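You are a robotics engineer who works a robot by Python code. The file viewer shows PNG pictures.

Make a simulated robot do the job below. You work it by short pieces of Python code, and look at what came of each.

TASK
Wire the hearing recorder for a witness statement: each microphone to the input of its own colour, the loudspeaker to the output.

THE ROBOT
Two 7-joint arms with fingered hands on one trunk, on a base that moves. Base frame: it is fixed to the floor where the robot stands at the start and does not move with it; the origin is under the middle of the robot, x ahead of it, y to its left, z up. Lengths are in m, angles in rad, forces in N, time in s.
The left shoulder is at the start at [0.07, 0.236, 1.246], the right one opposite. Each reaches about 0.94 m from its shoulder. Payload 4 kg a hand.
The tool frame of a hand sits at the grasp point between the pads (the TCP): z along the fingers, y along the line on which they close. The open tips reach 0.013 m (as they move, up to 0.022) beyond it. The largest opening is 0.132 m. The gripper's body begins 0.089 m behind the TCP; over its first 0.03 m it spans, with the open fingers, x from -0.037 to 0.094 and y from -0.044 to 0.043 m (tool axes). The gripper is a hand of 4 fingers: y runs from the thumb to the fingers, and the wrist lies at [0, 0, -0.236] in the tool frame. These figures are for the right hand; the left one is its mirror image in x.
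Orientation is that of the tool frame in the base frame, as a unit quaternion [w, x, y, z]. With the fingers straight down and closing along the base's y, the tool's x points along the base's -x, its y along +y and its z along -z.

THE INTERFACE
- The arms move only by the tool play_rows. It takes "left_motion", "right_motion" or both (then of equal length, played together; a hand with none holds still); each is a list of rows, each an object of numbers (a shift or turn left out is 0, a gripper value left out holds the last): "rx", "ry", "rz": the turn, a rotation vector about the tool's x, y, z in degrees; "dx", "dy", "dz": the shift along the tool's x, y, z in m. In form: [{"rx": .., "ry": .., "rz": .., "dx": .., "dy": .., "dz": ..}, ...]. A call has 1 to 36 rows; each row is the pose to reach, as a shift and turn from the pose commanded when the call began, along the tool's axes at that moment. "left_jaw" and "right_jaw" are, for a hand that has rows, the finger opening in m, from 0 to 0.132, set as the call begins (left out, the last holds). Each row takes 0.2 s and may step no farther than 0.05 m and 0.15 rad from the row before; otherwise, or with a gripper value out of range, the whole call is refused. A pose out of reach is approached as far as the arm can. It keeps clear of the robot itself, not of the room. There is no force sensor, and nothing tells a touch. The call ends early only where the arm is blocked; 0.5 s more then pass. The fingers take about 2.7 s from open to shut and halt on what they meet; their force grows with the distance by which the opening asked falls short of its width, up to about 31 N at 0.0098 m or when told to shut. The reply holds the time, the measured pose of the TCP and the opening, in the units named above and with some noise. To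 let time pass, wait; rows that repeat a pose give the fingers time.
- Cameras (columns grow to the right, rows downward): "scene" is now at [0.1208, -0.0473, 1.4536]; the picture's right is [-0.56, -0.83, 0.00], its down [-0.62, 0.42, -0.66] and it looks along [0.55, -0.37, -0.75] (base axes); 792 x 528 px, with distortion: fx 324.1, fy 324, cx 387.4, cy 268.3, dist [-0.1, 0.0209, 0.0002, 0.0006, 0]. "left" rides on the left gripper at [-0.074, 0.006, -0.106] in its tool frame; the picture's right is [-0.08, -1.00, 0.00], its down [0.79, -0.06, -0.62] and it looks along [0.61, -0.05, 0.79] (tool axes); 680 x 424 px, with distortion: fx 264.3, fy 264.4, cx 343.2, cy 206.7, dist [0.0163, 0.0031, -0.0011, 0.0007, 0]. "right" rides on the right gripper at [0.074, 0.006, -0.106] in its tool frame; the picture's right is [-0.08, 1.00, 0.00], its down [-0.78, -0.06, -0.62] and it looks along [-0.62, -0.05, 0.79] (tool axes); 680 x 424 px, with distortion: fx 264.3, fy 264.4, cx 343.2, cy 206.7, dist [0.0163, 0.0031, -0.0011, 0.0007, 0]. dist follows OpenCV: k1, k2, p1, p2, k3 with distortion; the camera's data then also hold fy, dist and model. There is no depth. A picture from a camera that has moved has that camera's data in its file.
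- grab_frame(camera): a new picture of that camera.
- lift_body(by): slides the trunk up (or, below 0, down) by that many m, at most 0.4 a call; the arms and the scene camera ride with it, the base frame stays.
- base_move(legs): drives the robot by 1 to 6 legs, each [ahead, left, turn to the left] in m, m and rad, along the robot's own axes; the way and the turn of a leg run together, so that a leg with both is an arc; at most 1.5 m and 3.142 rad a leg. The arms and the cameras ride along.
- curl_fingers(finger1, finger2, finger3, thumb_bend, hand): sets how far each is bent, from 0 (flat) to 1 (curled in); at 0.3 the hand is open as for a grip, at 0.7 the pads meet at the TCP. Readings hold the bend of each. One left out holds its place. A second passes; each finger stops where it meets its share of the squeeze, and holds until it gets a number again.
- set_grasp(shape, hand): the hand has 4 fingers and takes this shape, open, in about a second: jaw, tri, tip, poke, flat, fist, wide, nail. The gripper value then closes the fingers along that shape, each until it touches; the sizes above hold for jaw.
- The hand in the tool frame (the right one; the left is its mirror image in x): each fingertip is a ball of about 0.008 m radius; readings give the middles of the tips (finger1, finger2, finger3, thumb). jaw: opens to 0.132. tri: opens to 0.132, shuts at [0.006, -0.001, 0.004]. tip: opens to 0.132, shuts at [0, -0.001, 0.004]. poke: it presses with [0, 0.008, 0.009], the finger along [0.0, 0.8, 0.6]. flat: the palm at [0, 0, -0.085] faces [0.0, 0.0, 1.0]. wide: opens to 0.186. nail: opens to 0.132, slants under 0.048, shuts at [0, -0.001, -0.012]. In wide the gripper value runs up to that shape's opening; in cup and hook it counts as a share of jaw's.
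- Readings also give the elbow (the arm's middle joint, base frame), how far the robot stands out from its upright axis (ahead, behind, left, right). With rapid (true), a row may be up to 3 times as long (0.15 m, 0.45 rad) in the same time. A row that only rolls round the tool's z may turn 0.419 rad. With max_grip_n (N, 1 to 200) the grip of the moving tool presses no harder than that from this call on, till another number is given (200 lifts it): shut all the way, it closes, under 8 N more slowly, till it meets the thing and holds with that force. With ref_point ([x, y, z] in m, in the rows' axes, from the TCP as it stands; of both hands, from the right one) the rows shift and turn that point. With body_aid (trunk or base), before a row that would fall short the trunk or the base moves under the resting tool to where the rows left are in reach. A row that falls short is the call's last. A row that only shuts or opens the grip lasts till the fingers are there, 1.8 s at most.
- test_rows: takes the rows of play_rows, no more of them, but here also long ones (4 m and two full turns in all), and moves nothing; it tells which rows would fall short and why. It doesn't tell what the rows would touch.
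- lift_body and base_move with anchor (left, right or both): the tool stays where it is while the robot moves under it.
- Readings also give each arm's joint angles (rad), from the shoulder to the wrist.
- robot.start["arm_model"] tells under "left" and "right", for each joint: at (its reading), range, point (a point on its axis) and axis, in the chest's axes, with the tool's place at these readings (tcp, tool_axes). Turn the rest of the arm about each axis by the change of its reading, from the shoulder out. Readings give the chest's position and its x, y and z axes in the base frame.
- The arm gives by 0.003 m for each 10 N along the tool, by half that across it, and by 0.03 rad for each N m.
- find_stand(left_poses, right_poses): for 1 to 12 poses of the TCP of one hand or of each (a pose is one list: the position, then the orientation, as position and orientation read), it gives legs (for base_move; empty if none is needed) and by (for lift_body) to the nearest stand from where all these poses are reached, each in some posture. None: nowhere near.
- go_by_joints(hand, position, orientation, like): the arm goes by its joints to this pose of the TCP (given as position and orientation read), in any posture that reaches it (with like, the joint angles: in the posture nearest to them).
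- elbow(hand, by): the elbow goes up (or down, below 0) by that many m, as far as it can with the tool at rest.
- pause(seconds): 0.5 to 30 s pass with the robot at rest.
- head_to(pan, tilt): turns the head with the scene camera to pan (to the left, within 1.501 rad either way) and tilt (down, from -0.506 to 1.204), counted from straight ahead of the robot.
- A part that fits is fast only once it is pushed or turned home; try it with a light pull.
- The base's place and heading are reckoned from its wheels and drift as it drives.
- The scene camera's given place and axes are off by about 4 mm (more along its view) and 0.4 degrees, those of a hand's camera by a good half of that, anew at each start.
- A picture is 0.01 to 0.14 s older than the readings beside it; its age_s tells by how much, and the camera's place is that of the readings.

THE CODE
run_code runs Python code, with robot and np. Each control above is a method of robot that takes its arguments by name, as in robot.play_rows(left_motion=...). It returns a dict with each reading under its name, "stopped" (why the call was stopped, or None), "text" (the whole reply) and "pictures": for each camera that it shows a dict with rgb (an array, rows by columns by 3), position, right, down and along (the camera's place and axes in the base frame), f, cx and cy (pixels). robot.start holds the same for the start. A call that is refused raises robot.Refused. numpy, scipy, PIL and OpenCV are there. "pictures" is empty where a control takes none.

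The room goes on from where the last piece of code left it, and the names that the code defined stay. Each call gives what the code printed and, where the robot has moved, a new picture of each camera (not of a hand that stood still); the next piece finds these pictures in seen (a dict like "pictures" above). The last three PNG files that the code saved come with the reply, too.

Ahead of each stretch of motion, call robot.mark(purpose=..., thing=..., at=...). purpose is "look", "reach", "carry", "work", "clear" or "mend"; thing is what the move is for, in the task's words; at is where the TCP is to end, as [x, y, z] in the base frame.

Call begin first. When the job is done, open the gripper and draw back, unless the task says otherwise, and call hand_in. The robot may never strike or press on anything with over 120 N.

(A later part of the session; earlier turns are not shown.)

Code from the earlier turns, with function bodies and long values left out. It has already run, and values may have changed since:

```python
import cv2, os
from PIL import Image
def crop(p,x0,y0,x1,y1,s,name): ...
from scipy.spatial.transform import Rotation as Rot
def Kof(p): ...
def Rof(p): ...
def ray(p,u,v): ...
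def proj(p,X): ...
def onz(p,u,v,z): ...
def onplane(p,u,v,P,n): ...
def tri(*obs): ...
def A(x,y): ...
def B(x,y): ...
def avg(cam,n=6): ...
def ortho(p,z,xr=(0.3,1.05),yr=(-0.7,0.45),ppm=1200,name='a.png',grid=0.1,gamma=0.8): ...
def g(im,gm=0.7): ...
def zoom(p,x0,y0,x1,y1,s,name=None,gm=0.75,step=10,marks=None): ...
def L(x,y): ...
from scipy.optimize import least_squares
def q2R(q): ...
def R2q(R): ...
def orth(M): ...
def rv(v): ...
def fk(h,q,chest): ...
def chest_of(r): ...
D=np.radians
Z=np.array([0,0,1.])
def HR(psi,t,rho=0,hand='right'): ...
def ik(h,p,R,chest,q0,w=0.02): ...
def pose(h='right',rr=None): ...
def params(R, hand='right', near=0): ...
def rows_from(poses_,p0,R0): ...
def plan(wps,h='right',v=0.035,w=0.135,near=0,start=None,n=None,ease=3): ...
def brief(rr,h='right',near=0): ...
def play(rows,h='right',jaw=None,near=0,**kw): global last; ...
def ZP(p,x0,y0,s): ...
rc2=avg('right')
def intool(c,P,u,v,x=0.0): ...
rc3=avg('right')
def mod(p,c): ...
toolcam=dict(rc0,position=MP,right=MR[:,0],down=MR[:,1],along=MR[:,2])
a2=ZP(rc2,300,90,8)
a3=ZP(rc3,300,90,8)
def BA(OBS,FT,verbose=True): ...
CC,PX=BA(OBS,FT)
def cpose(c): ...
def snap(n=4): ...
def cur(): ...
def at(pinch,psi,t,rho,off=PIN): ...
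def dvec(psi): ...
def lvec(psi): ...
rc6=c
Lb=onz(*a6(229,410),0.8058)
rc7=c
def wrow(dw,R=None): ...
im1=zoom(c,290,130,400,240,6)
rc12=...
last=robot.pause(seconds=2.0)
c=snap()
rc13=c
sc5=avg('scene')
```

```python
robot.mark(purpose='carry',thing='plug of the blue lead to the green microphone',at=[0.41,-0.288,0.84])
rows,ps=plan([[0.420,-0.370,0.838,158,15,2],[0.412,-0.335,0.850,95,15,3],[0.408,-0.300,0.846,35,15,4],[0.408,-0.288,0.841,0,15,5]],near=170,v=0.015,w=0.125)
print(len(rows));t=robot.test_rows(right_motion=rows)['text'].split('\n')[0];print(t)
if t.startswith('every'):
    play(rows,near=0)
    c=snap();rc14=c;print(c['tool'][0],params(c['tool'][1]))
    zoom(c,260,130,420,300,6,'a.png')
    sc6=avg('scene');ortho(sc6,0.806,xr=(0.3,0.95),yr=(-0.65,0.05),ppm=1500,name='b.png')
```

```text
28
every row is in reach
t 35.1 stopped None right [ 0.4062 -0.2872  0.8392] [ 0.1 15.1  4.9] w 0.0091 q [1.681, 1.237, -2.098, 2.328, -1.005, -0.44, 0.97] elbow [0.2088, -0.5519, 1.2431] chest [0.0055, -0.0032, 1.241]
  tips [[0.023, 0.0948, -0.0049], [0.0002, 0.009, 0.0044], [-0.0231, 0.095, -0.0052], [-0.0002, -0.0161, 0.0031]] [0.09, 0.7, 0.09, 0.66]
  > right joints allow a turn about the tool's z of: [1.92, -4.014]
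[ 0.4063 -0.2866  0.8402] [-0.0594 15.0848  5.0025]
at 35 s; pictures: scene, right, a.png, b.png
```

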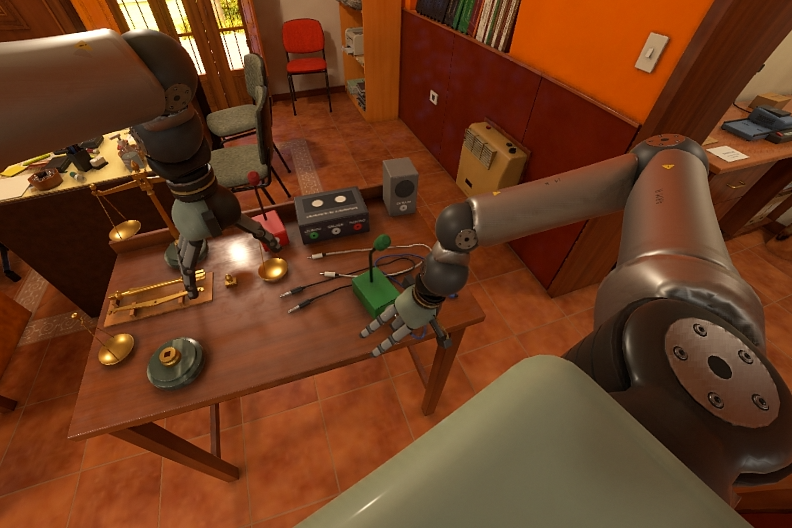

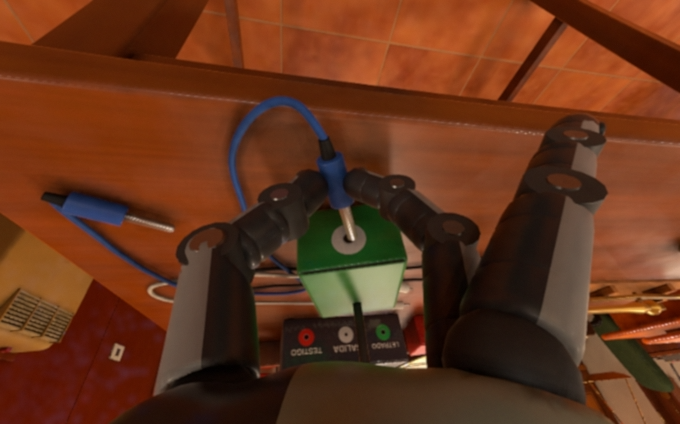

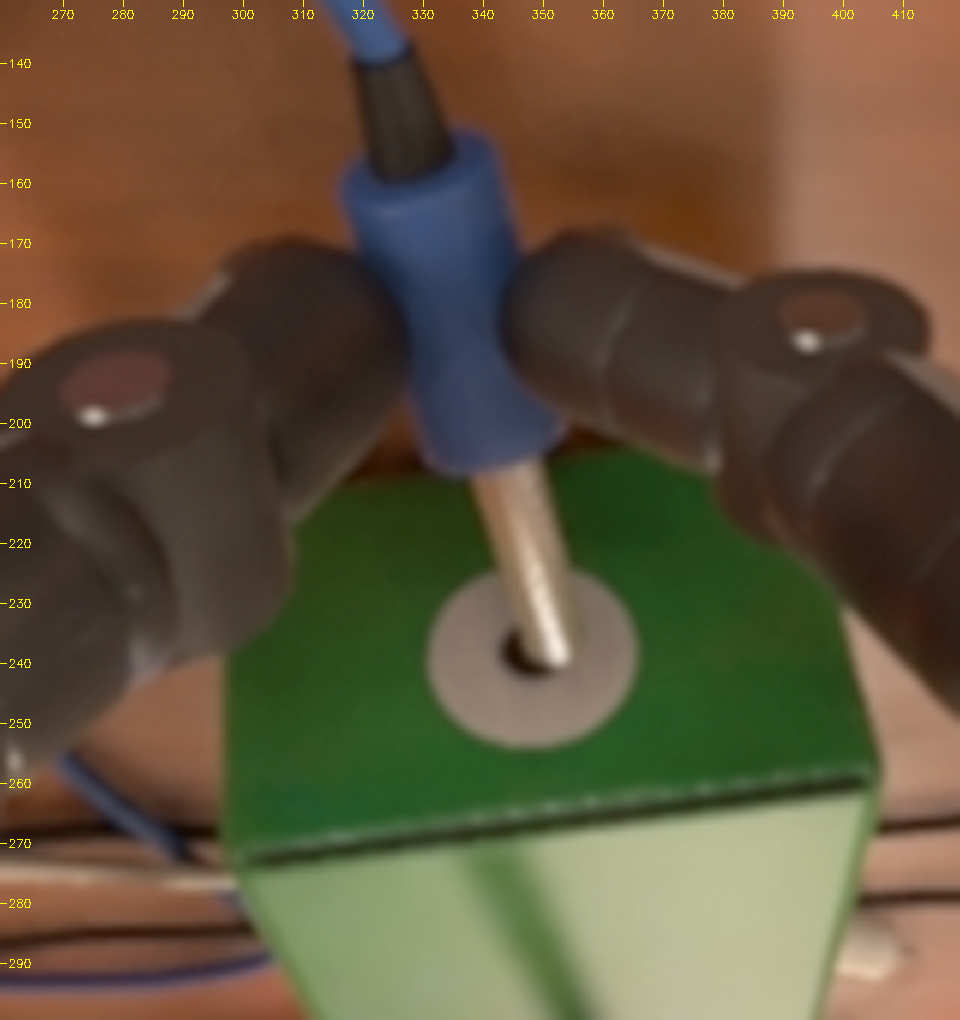

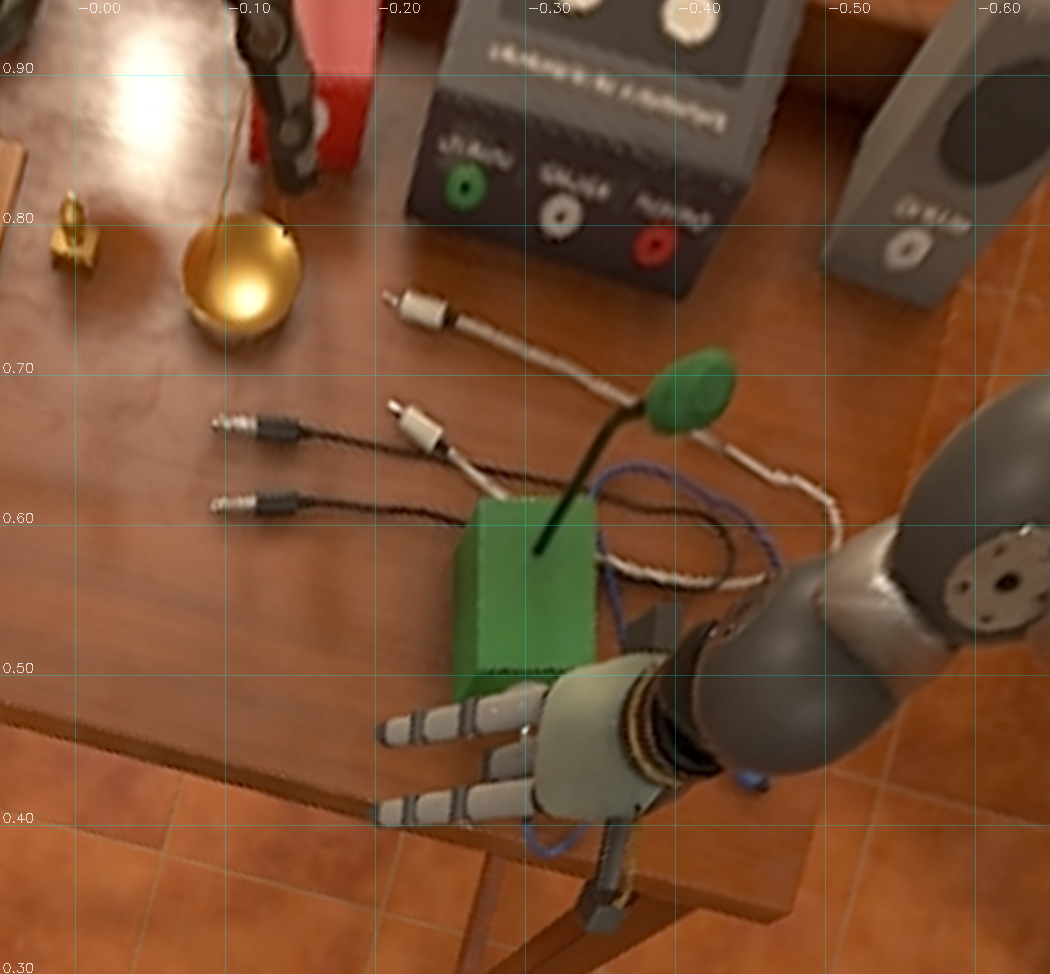

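```python
from scipy.ndimage import map_coordinates, gaussian_filter
def basis(d):
    d=d/np.linalg.norm(d);a=np.cross(d,[0.01,0.02,1.]);a/=np.linalg.norm(a);return d,a,np.cross(a,d)
def dirv(psi,el): return np.array([np.cos(D(psi))*np.cos(D(el)),np.sin(D(psi))*np.cos(D(el)),np.sin(D(el))])
JACK=dict(rb=0.0069,Lb=0.028,rp=0.0032,Lp=0.030,r0=0.0035,r1=0.0027,Lr=0.010)
def contours(cam,Bk,d,m):
    # 3D contour points of a plug (back face centre Bk, axis d) as (name, points)
    v=cam['position']-Bk;u=v-d*(v@d);h=np.linalg.norm(u);u/=h;w=np.cross(d,u)
    def sil(r,s): 
        c=r/h;return r*(c*u+s*np.sqrt(1-c*c)*w)
    def arc(C,r,a0,a1,n):
        a=D(np.linspace(a0,a1,n));return C+r*(np.outer(np.cos(a),u)+np.outer(np.sin(a),w))
    out=[]
    for s in (-1,1):
        out.append(('body',Bk+sil(m['rb'],s)+np.outer(np.linspace(0.002,m['Lb']-0.002,12),d)))
        out.append(('pin',Bk+sil(m['rp'],s)+np.outer(np.linspace(m['Lb']+min(0.009,m['Lp']*0.65),m['Lb']+m['Lp']-m['rp'],8),d)))
        out.append(('relief',np.linspace(Bk+sil(m['r0'],s),Bk-d*m['Lr']+sil(m['r1'],s),8)[1:-1]))
        out.append(('backlow',arc(Bk,m['rb'],s*95,s*135,5)))
    out.append(('backtop',arc(Bk,m['rb'],-55,55,9)))
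    out.append(('front',arc(Bk+d*m['Lb'],m['rb'],-80,80,15)))
    out.append(('relfoot',arc(Bk,m['r0'],-70,70,7)))
    C=Bk+d*(m['Lb']+m['Lp']-m['rp']);vv=cam['position']-C;vv/=np.linalg.norm(vv);e=d-vv*(d@vv);e/=np.linalg.norm(e);f_=np.cross(vv,e)
    a=D(np.linspace(-70,70,7));out.append(('tip',C+m['rp']*(np.outer(np.cos(a),e)+np.outer(np.sin(a),f_))))
    return out
def pj(cam,X):
    c=(np.atleast_2d(X)-cam['position'])@np.array([cam['right'],cam['down'],cam['along']]).T
    x=c[:,0]/c[:,2];y=c[:,1]/c[:,2];r2=x*x+y*y;k1,k2,p1,p2,k3=cam['dist'];f=1+k1*r2+k2*r2*r2
    return np.c_[cam['f']*(x*f+2*p1*x*y+p2*(r2+2*x*x))+cam['cx'],cam['fy']*(y*f+p1*(r2+2*y*y)+2*p2*x*y)+cam['cy']]
def cpts(cam,cs):
    U=[];N=[];nm=[]
    for n,Pn in cs:
        uv=pj(cam,Pn);t=np.gradient(uv,axis=0);t/=np.linalg.norm(t,axis=1)[:,None]+1e-9
        U.append(uv);N.append(np.c_[-t[:,1],t[:,0]]);nm+=[n]*len(uv)
    return np.vstack(U),np.vstack(N),np.array(nm)
def fimg(cam):
    if '_f' not in cam: cam['_f']=gaussian_filter((cam['rgb']/255.)**0.8,(0.5,0.5,0))
    return cam['_f']
def edges(cam,U,N,rng):
    im=fimg(cam);s=np.arange(-rng-.5,rng+.51,0.1)
    Q=U[:,None,:]+s[None,:,None]*N[:,None,:]
    pr=np.stack([map_coordinates(im[...,k],[Q[...,1],Q[...,0]],order=3,mode='nearest') for k in range(3)],-1)
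    G=np.linalg.norm(pr[:,10:]-pr[:,:-10],axis=-1);ss=s[5:-5]
    i=np.argmax(G*np.exp(-0.5*(ss/(rng*1.5))**2),1);ok=(i>0)&(i<len(ss)-1);st=G[np.arange(len(i)),i]
    return U+ss[i][:,None]*N,np.where(ok,np.minimum(1,st/0.04),0)
def efit(cam,model,x0,prior=None,use=None,rngs=(2.5,1.8,1.3,1.2),xs=None):
    x=np.array(x0,float)
    for rng in rngs:
        U,N,nm=cpts(cam,model(x));E,W=edges(cam,U,N,rng)
        if use is not None: W=W*use(U,nm)
        def f(y):
            r=W*np.sum((cpts(cam,model(y))[0]-E)*N,1)/0.3
            r=np.sign(r)*np.sqrt(np.log1p(r*r))
            return np.r_[r,prior(y)] if prior else r
        s=least_squares(f,x,x_scale=xs if xs is not None else 'jac');x=s.x
    res=np.sum((cpts(cam,model(x))[0]-E)*N,1)
    return x,dict(E=E,W=W,res=res,nm=nm,sd=np.sqrt(np.diag(np.linalg.pinv(s.jac.T@s.jac))))
def overlay(cam,cs,box,s=8,info=None,name=None,gm=0.65):
    x0,y0,x1,y1=box;im=zoom(cam,x0,y0,x1,y1,s,gm=gm)
    T=lambda uv:np.round(((uv-[x0,y0]+.5)*s-.5)*8).astype(np.int32)
    for n,Pn in cs: cv2.polylines(im,[T(pj(cam,Pn))],False,(0,255,0),1,cv2.LINE_AA,3)
    if info is not None:
        for e,w_ in zip(T(info['E']),info['W']):
            if w_>0.3: cv2.circle(im,tuple(int(k) for k in e),12,(255,0,255),-1,cv2.LINE_AA,3)
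    if name: Image.fromarray(im).save(name)
    return im
def boxof(cam,cs,pad=10):
    U=cpts(cam,cs)[0];a=np.maximum(U.min(0)-pad,0).astype(int);b=(U.max(0)+pad).astype(int);return a[0],a[1],b[0],b[1]
keys=['rb','Lb','rp','Lp','r0','r1','Lr']
ims=[];est=[]
for cam,Bk,ps_ in ((rc2,PX['Lback'],170.5),(rc2,PX['Rback'],173),(rc3,PX['Lback'],170.5),(rc6,PX['Rback']+[-.0005,0,0],173),(rc7,Lb,169.7)):
    cm=mod(cam,CC)
    if cam is rc7: Bk=onz(cm,333.5,152.5,0.806)
    if cam is rc2: Bk=onz(cm,*(a2(263,237) if ps_<171 else a2(933,184))[1:],0.806)
    if cam is rc3: Bk=onz(cm,*a3(277,241)[1:],0.806)
    if cam is rc6: Bk=onz(cm,414,82,0.806)
    model=lambda y:contours(cm,np.r_[y[:2],0.806],dirv(y[2],0),dict(zip(keys,y[3:])))
    j0=np.array([JACK[k] for k in keys])
    x,info=efit(cm,model,np.r_[Bk[:2],ps_,j0],prior=lambda y:(y[3:]-j0)/0.001)
    print(x[:3],x[3:]*1000);est.append(x[3:])
    ims.append(cv2.resize(overlay(cm,model(x),boxof(cm,model(x)),8,info),(330,800)))
Image.fromarray(np.hstack(ims)).save('a.png');print(np.mean(est,0)*1000)
```

```text
[  0.5072  -0.3764 170.5616] [ 6.7327 28.2967  1.4568 29.8303  3.7654  2.835  10.0125]
[  0.4974  -0.4281 173.0879] [ 6.7788 28.2408  1.4248 29.4576  3.8019  2.6542  9.9939]
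[  0.5085  -0.3776 170.6612] [ 6.6461 27.5816  1.3823 28.4064  3.7464  2.858  10.0153]
[  0.4975  -0.4285 173.3555] [ 6.87   27.498   2.806  29.6575  3.6528  2.7647 10.0048]
[  0.5059  -0.3792 169.6751] [ 6.6505 26.5915  1.1834 29.9479  3.3255  2.8101 10.0018]
[ 6.7357 27.6417  1.6507 29.4599  3.6584  2.7844 10.0057]
at 35 s; pictures: a.png
```

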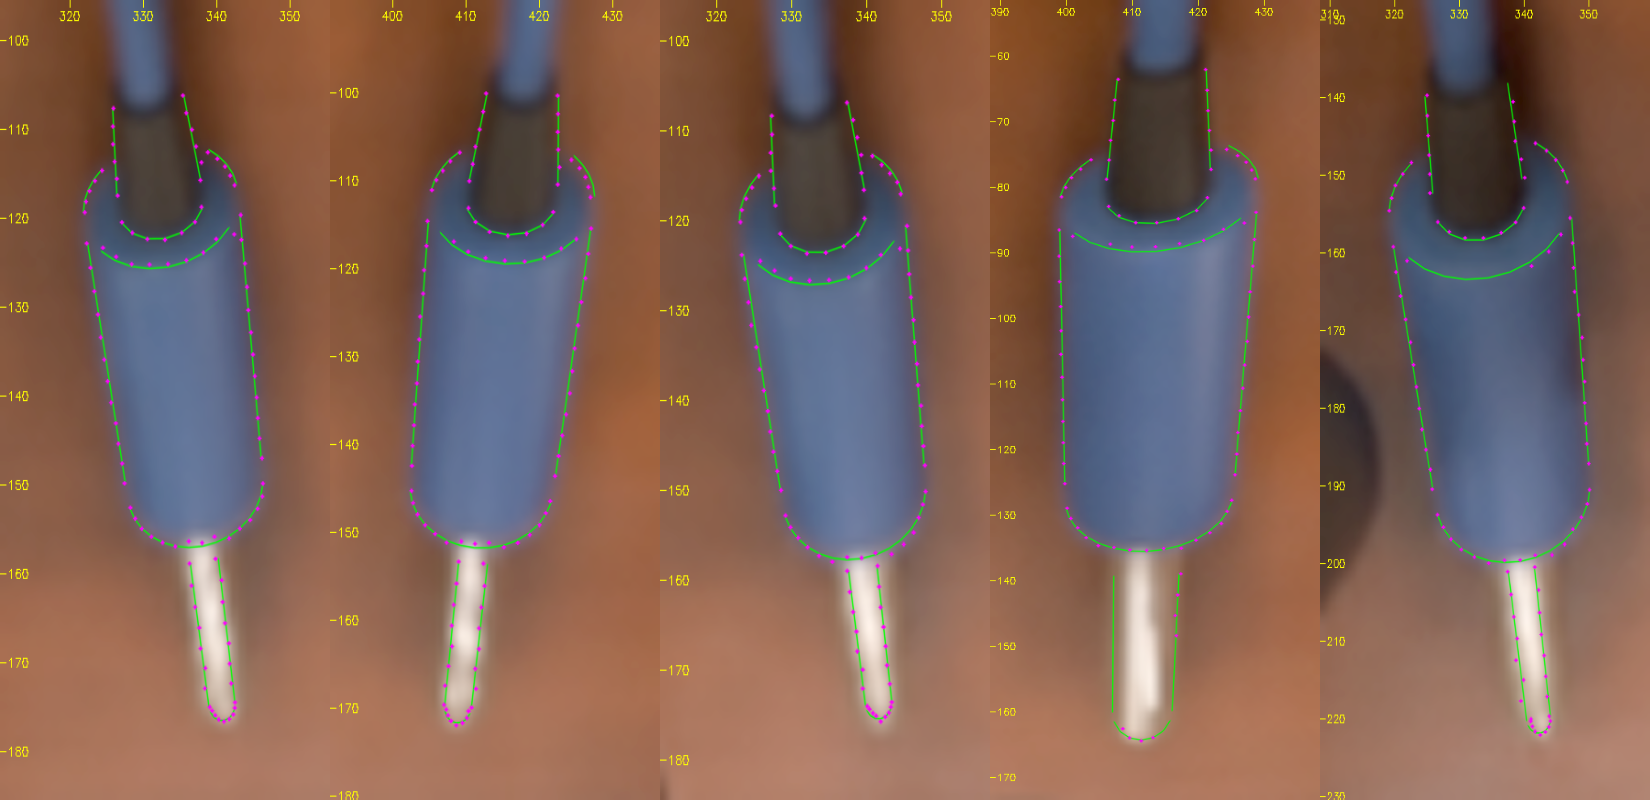

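```python
JACK=dict(rb=0.00675,Lb=0.0278,rp=0.0031,Lp=0.030,r0=0.0037,r1=0.0028,Lr=0.010)
TC=mod(toolcam,CC)
def fingermask(c,tips):
    # pixels near the two pinching tips
    p,R=c['tool'];cm=mod(c,CC);C=pj(cm,p+np.array([tips[1],tips[3]])@R.T)
    def use(U,nm):
        return (np.linalg.norm(U-C[0],axis=1)>19.5)&(np.linalg.norm(U-C[1],axis=1)>22.5)
    return use
def fitplug(c,m,back_uv,tip_uv,tips=None,skip=(),zprior=0.0095,zsd=0.002,show=True):
    cm=mod(c,CC);p,R=c['tool'];tips=tips or last['right_fingertips']
    mid=(np.array(tips[1])+np.array(tips[3]))/2
    def ax(y):  # y: back centre (tool), yaw, pitch (tool, deg)
        d=np.array([-np.cos(D(y[3]))*np.cos(D(y[4])),np.sin(D(y[3]))*np.cos(D(y[4])),np.sin(D(y[4]))])
        return p+R@y[:3],R@d,d
    def zat(y):
        d=ax(y)[2];s=(mid-y[:3])@d;return np.cross(d,[0,1,0])@(mid-(y[:3]+s*d)),s
    def f0(y):
        Bk,d,_=ax(y)
        return np.r_[(pj(cm,np.array([Bk,Bk+d*(m['Lb']+m['Lp']-m['rp'])]))-[back_uv,tip_uv]).ravel(),(zat(y)[0]-(zprior-0.0045))/0.001]
    y0=least_squares(f0,[0.012,0,0.006,0,15],x_scale=[.001,.001,.001,1,1]).x
    fm=fingermask(c,tips)
    model=lambda y:contours(cm,*ax(y)[:2],m)
    y,info=efit(cm,model,y0,use=lambda U,nm:fm(U,nm)&~np.isin(nm,skip),prior=lambda y:np.array([(zat(y)[0]-(zprior-0.0045))/zsd]),rngs=(1.8,1.5,1.2,1.0),xs=[.001,.001,.001,1,1])
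    Bk,d,dt=ax(y);tip=Bk+d*(m['Lb']+m['Lp'])
    o=dict(y=y,Bk=Bk,d=d,tip=tip,dt=dt,tipt=y[:3]+dt*(m['Lb']+m['Lp']),info=info,cs=model(y),m=m)
    print('init',y0[:3]*1000,y0[3:].round(1),'| fit',y[:3]*1000,y[3:].round(1),'sd',(info['sd'][:3]*1000).round(2),info['sd'][3:].round(2),'below,along',np.array(zat(y))*1000)
    print(' tip',tip,'heading %.1f elev %.1f'%(np.degrees(np.arctan2(d[1],d[0])),np.degrees(np.arcsin(d[2]))))
    return o
def ringcs(C,psi,r):
    a=np.linspace(0,2*np.pi,49)[:-1]
    return [('ring',np.array(C)+r*(np.outer(np.cos(a),lvec(psi))+np.outer(np.sin(a),Z)))]
def fitring(c,C0,psi,r,avoid=None,free='r',cm=None):
    cm=cm or mod(c,CC)
    def use(U,nm):
        if avoid is None: return np.ones(len(U))
        a,b=pj(cm,np.array([avoid['Bk'],avoid['tip']]));t=np.clip((U-a)@(b-a)/((b-a)@(b-a)),0,1)
        return np.linalg.norm(U-a-t[:,None]*(b-a),axis=1)>8.5
    y,info=efit(cm,lambda y:ringcs(y,psi,r),C0,use=use,xs=[.001]*3)
    return y,info
o13=fitplug(rc13,JACK,(332.5,161.3),(341.5,222.5),skip=('pin',))
o14=fitplug(rc14,JACK,(329.3,157.5),(350.5,235.5))
c14=mod(rc14,CC)
C0=onplane(c14,348.2,238.8,[0.470,0,0],[1,0,0]);print(C0,np.linalg.norm(onplane(c14,330.7,240,[0.470,0,0],[1,0,0])-onplane(c14,365.7,237.6,[0.470,0,0],[1,0,0]))/2)
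for r_ in (0.011,0.012):
    Cr,ri=fitring(rc14,C0,0,r_,o14);print(r_,Cr,ri['sd']*1000)
Cr,ri=fitring(rc14,C0,0,0.011,o14)
i14={k:np.concatenate([o14['info'][k],ri[k]]) for k in ('E','W')}
Image.fromarray(np.hstack([overlay(mod(rc13,CC),o13['cs'],(305,130,375,260),8,o13['info']),overlay(c14,o14['cs']+ringcs(Cr,0,0.011),(305,130,375,260),8,i14)])).save('a.png')
a14=ZP(c14,260,130,6)
for uv in [(238,850),(880,765),(345,482),(650,450)]: print(onplane(*a14(*uv),[0.470,0,0],[1,0,0]),onz(*a14(*uv),0.852))
```

```text
init [13.3975 -3.11    4.869 ] [-0.1 17.1] | fit [10.9332 -3.2352 10.538 ] [-0.  14.5] sd [0.26 0.05 0.47] [0.14 0.23] below,along [9.3107 8.8839]
 tip [ 0.3741 -0.37    0.8071] heading 174.1 elev 0.3
init [13.7066 -4.7172  8.243 ] [7.3 2.3] | fit [11.2487 -5.3233 12.4707] [8.7 0.7] sd [0.24 0.06 0.46] [0.1  0.33] below,along [ 8.7502 11.2861]
 tip [ 0.4541 -0.2832  0.8397] heading 7.6 elev 15.0
[ 0.47   -0.2859  0.8303] 0.012212771382685873
0.011 [ 0.4535 -0.286   0.8393] [0.4447 0.0413 0.2433]
0.012 [ 0.4667 -0.2859  0.8317] [0.485  0.045  0.2653]
[ 0.47   -0.3203  0.8496] [ 0.4647 -0.3192  0.852 ]
[ 0.47   -0.25    0.8494] [ 0.4643 -0.2513  0.852 ]
[ 0.47   -0.3064  0.8019] [ 0.4034 -0.2984  0.852 ]
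[ 0.47   -0.2676  0.8031] [ 0.4043 -0.2756  0.852 ]
at 35 s; pictures: a.png
```

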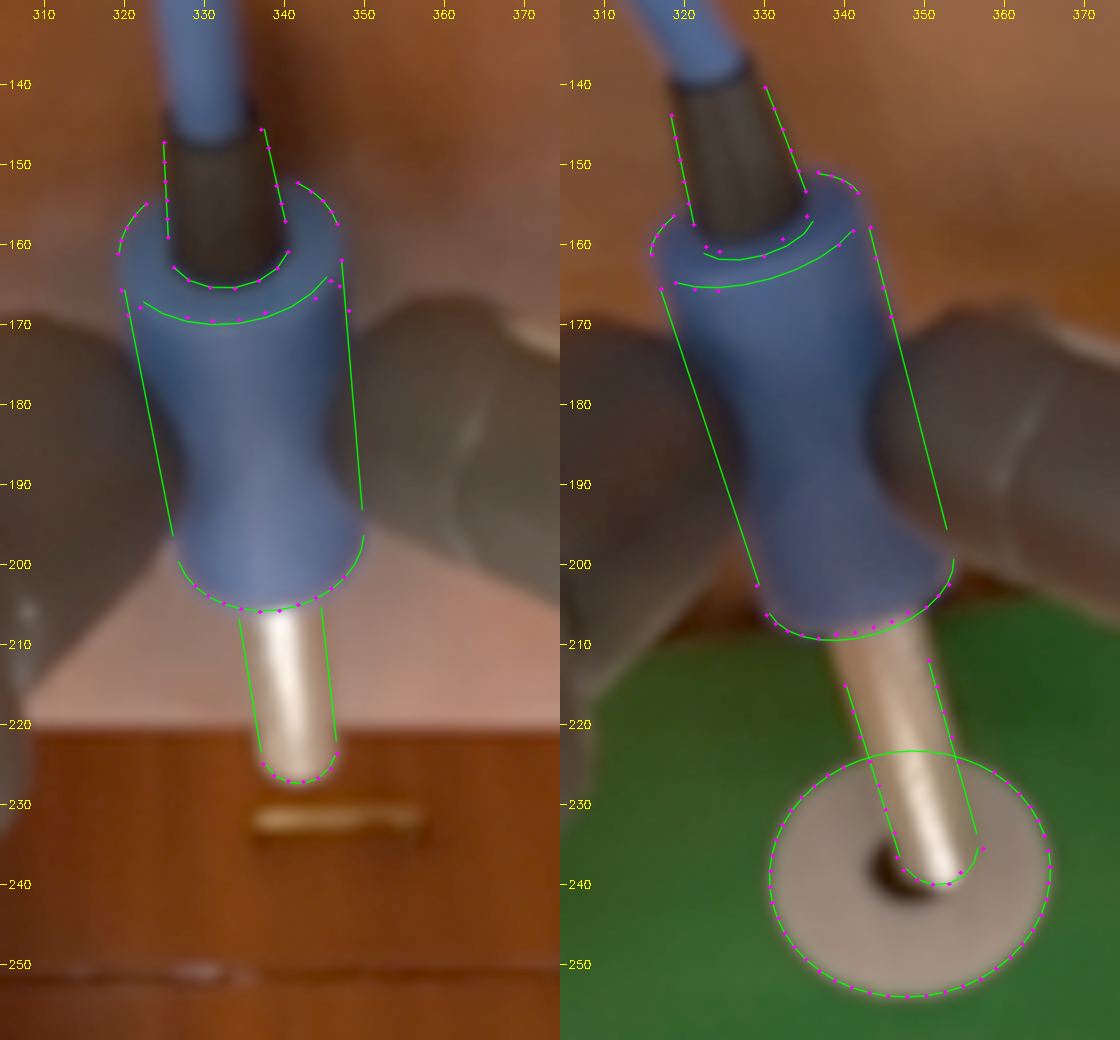

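```python
def handfor(o,tip,psi,el,rho,t0=15):
    dd=dirv(psi,el)
    a=least_squares(lambda a:HR(a[0],a[1],rho)@o['dt']-dd,[psi,t0]).x
    R=HR(a[0],a[1],rho);return list(np.array(tip)-R@o['tipt'])+[a[0],a[1],rho]
def slerp_rows(start,end,n,ref=np.zeros(3),ease=True):
    # straight line of the tool point ref, with an even turn
    p0,R0=start;p1,R1=end;w=Rot.from_matrix(R0.T@R1).as_rotvec();out=[]
    for k in range(1,n+1):
        s=k/n
        if ease and n>2: s=0.5*s+0.5*(0.5-0.5*np.cos(np.pi*s))
        R=R0@rv(w*s);q=(p0+R0@ref)*(1-s)+(p1+R1@ref)*s;out.append((q-R@ref,R))
    return out
def W2P(w): return np.array(w[:3]),HR(*w[3:])
hole=np.array([0.4685,-0.2859,0.8308])
w=handfor(o14,hole+[-0.008,0,0.0015],0,1,20);print(np.round(w,4))
ps=slerp_rows(rc14['tool'],W2P(w),7,o14['tipt']);rows=rows_from(ps,*rc14['tool'])
t=robot.test_rows(right_motion=rows)['text'].split('\n')[0];print(t)
play(rows)
c=snap();rc15=c;print(c['tool'][0],params(c['tool'][1]))
zoom(c,290,130,400,270,8,'a.png')
```

```text
[ 0.4143 -0.2869  0.8446 -8.8716 -1.4376 20.    ]
every row is in reach
t 36.9 stopped None right [ 0.4153 -0.2894  0.8452] [-8.9 -1.3 20. ] w 0.009 q [1.674, 1.286, -2.035, 2.084, -0.97, 0.079, 0.908] elbow [0.1937, -0.5613, 1.2428] chest [0.0056, -0.0034, 1.241]
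  tips [[0.023, 0.0948, -0.0049], [0.0002, 0.009, 0.0044], [-0.0231, 0.095, -0.0052], [-0.0002, -0.0161, 0.0031]] [0.09, 0.7, 0.09, 0.66]
  > right joints allow a turn about the tool's z of: [2.094, -3.84]
[ 0.4144 -0.2872  0.8467] [-9.0131 -1.3247 20.1021]
at 37 s; pictures: scene, right, a.png
```

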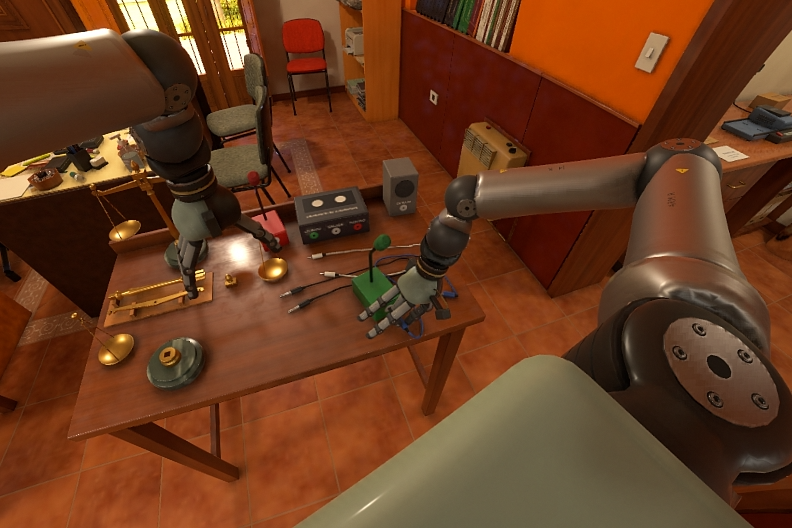

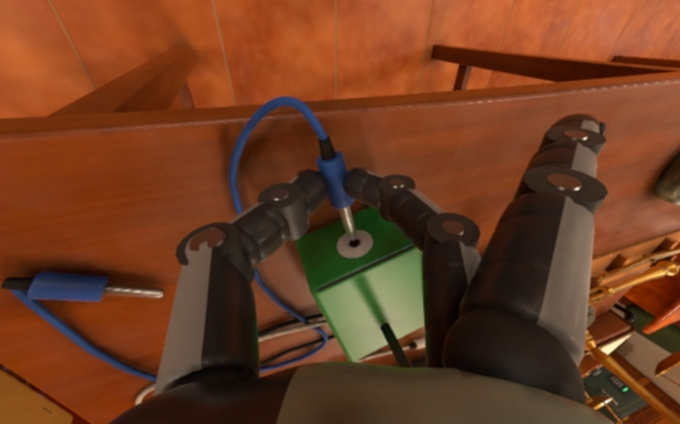

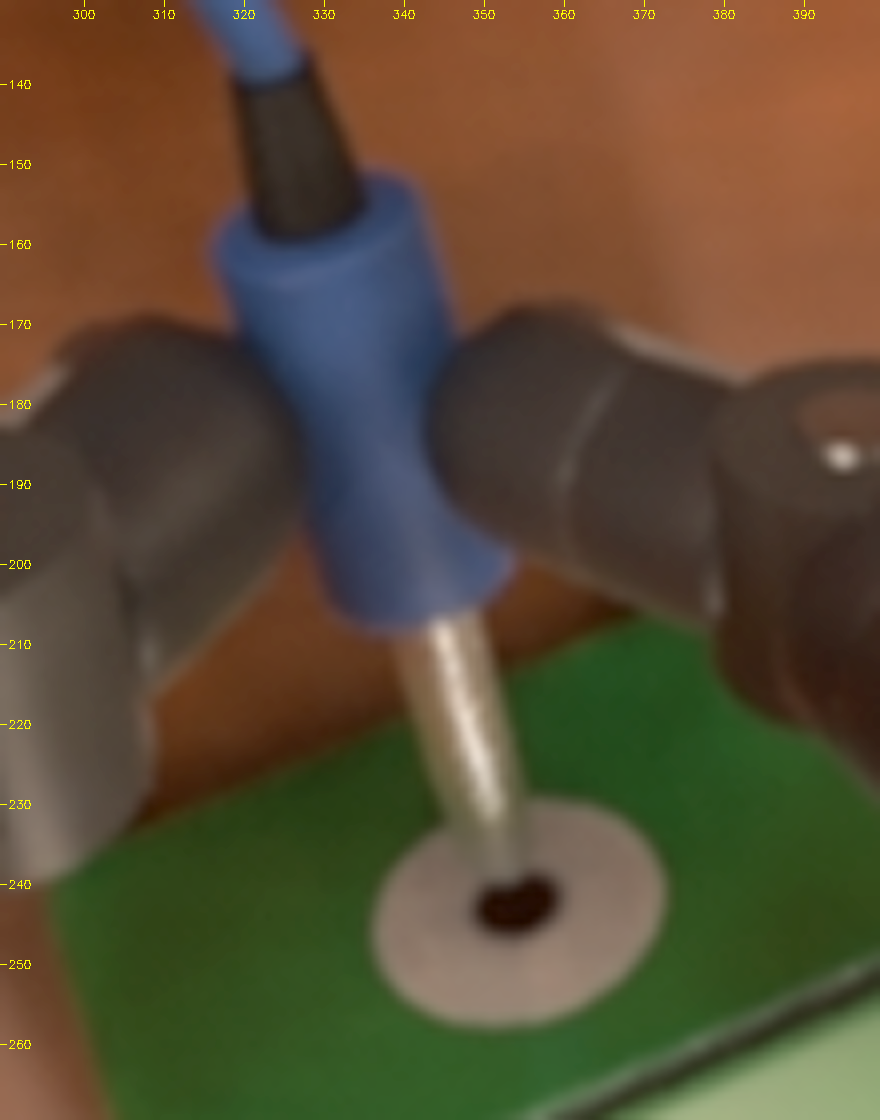

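```python
def align(c,m,back_uv,tip_uv,hole_uv,psi,r=0.012,H0=None,skip=(),name='a.png',**kw):
    o=fitplug(c,m,back_uv,tip_uv,skip=skip,**kw);cm=mod(c,CC)
    C0=onplane(cm,*hole_uv,H0,dvec(psi))
    C,ri=fitring(c,C0,psi,r,o)
    e=o['tip']-C;print(' ring',C,'sd',(ri['sd']*1000).round(2),'tip-hole mm: axial %.1f left %.1f up %.1f'%(e@dvec(psi)*1000,e@lvec(psi)*1000,e[2]*1000))
    cs=o['cs']+ringcs(C,psi,r)
    overlay(cm,cs,boxof(cm,cs,12),8,{k:np.concatenate([o['info'][k],ri[k]]) for k in ('E','W')},name)
    o['C']=C;return o
o15=align(rc15,JACK,(329.3,157.5),(351,235.5),(354.3,243),0,H0=hole)
print(tri((c14,*pj(c14,fitring(rc14,C0,0,0.012,o14)[0])[0]),(mod(rc15,CC),*pj(mod(rc15,CC),o15['C'])[0])))
```

```text
init [13.6955 -4.7194  8.2645] [7.6 2.2] | fit [10.5623 -5.5405 14.3633] [ 8.9 -0.8] sd [0.24 0.06 0.47] [0.1  0.35] below,along [10.3331 10.8949]
 tip [ 0.4613 -0.2864  0.8342] heading -0.5 elev 2.6
 ring [ 0.4664 -0.2861  0.8331] sd [0.39 0.07 0.35] tip-hole mm: axial -5.1 left -0.3 up 1.1
(array([ 0.4696, -0.2857,  0.8301]), [0.0002, 0.0002])
at 37 s; pictures: a.png
```

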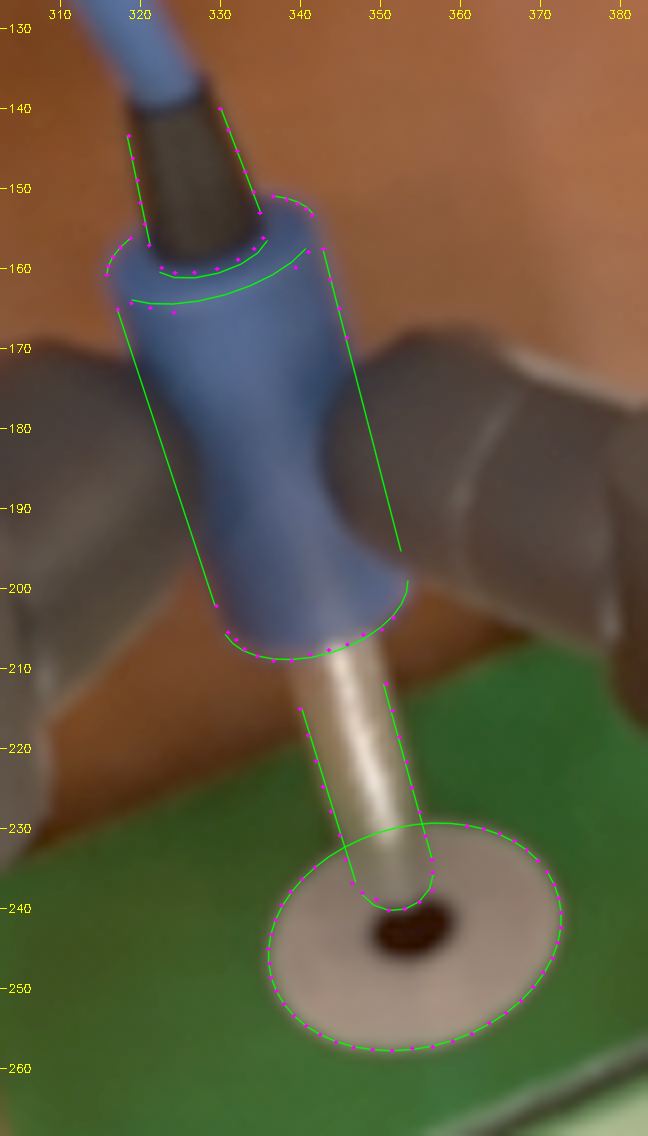

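```python
lc15=avg('left',8)
o15b=fitplug(rc15,JACK,(329.3,157.5),(351,235.5),zprior=0.0107,zsd=0.0001)
corn=[[0.47,-0.2505,0.850],[0.47,-0.3205,0.850],[0.47,-0.2505,0.80]]
print(pj(lc15,[o15['tip'],o15['Bk'],o15b['tip'],o15b['Bk']]),pj(lc15,corn))
zoom(lc15,470,140,590,240,10,'a.png')
```

```text
init [12.9739 -4.858   9.6594] [7.7 1.5] | fit [12.7827 -5.0412  9.6765] [8.3 1.8] sd [0.08 0.04 0.12] [0.08 0.18] below,along [ 6.2701 12.6675]
 tip [ 0.4591 -0.2868  0.8361] heading -0.1 elev -0.1
[[519.813  168.4872]
 [500.2997 199.9637]
 [520.019  170.5487]
 [501.5539 202.9387]] [[503.0014 167.0922]
 [554.0321 170.3209]
 [487.1562 150.3772]]
at 37 s; pictures: a.png
```

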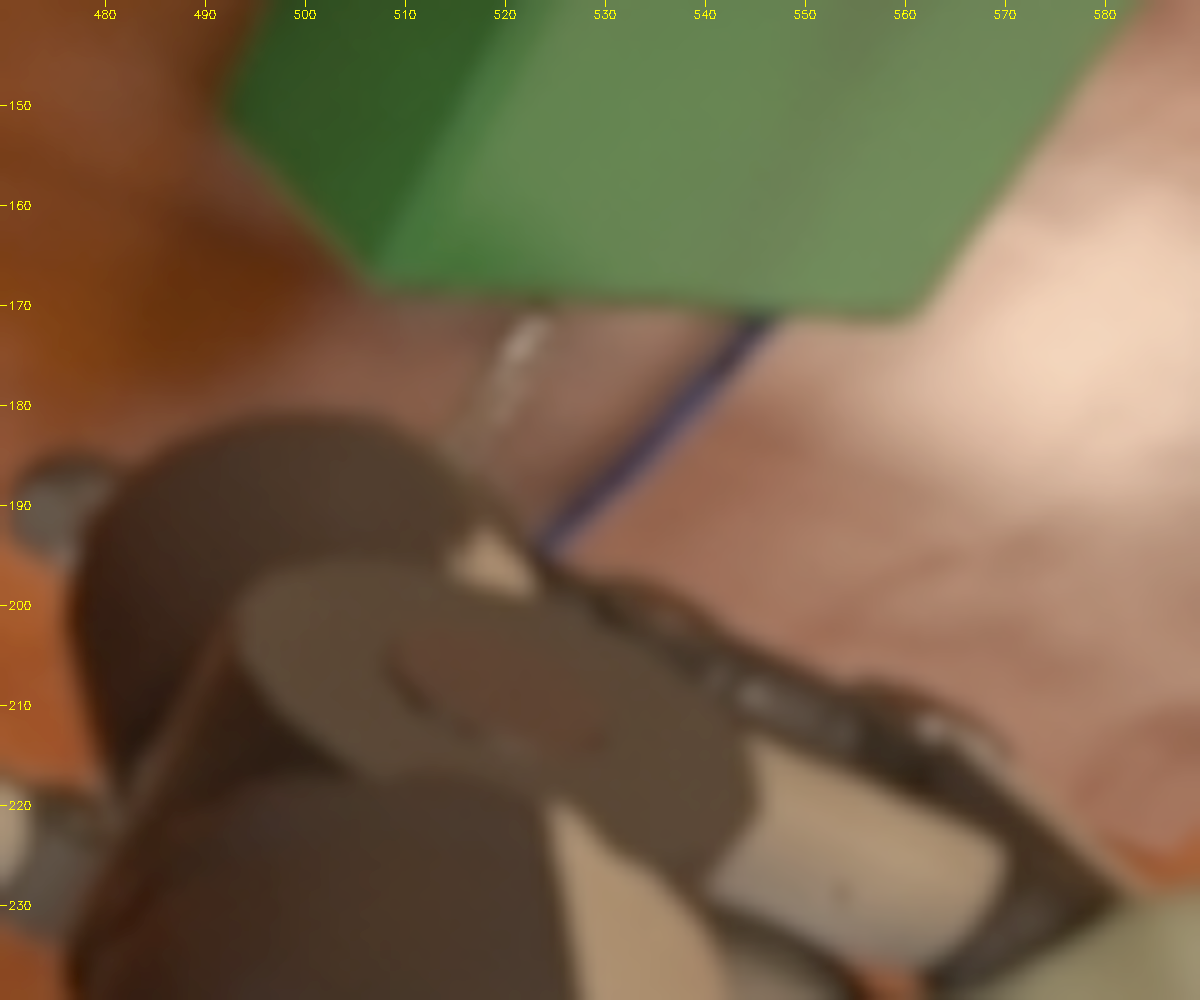

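```python
robot.mark(purpose='work',thing='plug of the blue lead into the green microphone',at=[0.45,-0.286,0.84])
R_=rc15['tool'][1]
play([wrow([0.003,0.0003,-0.002],R_),wrow([0.0065,0.0007,-0.0038],R_),wrow([0.0095,0.0009,-0.0044],R_),wrow([0.012,0.0009,-0.0044],R_)])
c=snap();rc16=c;print(c['tool'][0],params(c['tool'][1]))
Image.fromarray(np.hstack([zoom(rc15,305,130,385,270,8),zoom(c,305,130,385,270,8)])).save('a.png')
```

```text
t 37.9 stopped None right [ 0.4279 -0.2877  0.8401] [-9.  -1.2 20. ] w 0.0079 q [1.656, 1.25, -2.032, 2.04, -0.956, 0.087, 0.901] elbow [0.2065, -0.556, 1.2426] chest [0.0057, -0.0032, 1.241]
  tips [[0.023, 0.0948, -0.0049], [0.0002, 0.009, 0.0044], [-0.0231, 0.095, -0.0052], [0.0, -0.0152, 0.0031]] [0.09, 0.69, 0.09, 0.66]
  > right joints allow a turn about the tool's z of: [2.094, -3.84]
[ 0.4258 -0.2855  0.8403] [-8.9258 -1.3389 20.0417]
at 38 s; pictures: scene, right, a.png
```

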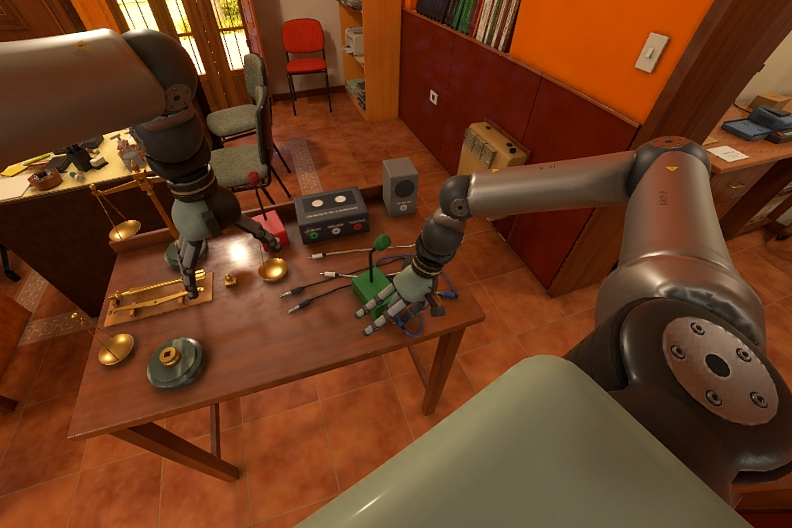

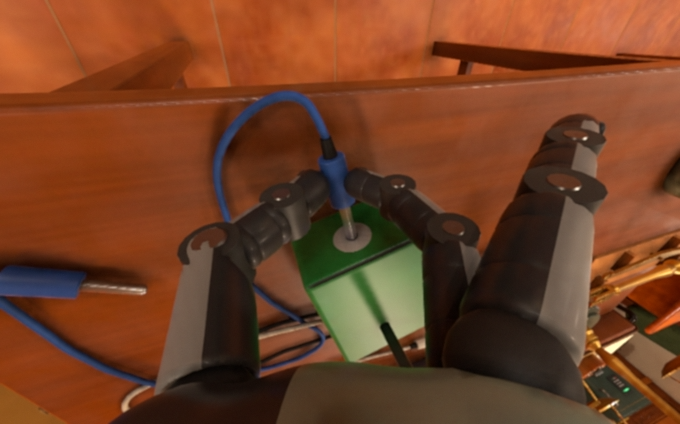

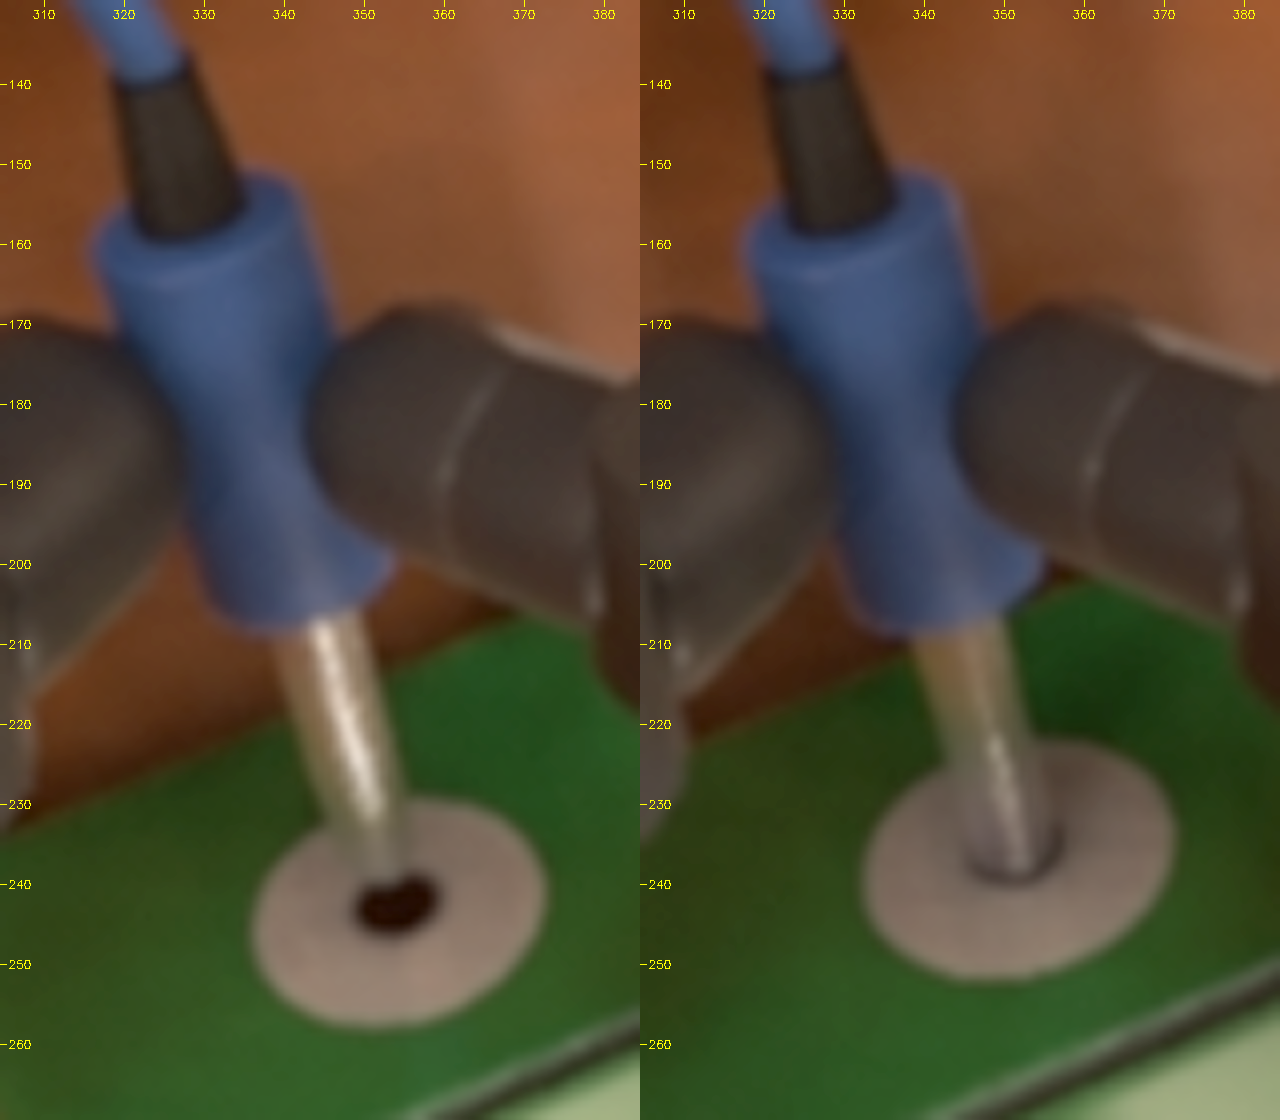

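```python
R_=rc16['tool'][1]
play([wrow([0.003*k,0,0],R_) for k in range(1,5)])
c=snap();rc17=c;print(c['tool'][0],params(c['tool'][1]))
Image.fromarray(np.hstack([zoom(rc16,305,130,385,270,8),zoom(c,305,130,385,270,8)])).save('a.png')
```

```text
t 39.2 stopped None right [ 0.4389 -0.2868  0.8404] [-8.9 -1.3 20. ] w 0.0077 q [1.653, 1.223, -2.023, 2.002, -0.958, 0.106, 0.897] elbow [0.2152, -0.5537, 1.2407] chest [0.0052, -0.0033, 1.241]
  tips [[0.023, 0.0948, -0.0049], [0.0002, 0.009, 0.0044], [-0.0231, 0.095, -0.0052], [0.0, -0.0152, 0.0031]] [0.09, 0.7, 0.09, 0.66]
  > right joints allow a turn about the tool's z of: [2.094, -3.84]
[ 0.4387 -0.2867  0.8428] [-8.977  -1.4554 20.0682]
at 39 s; pictures: scene, right, a.png
```

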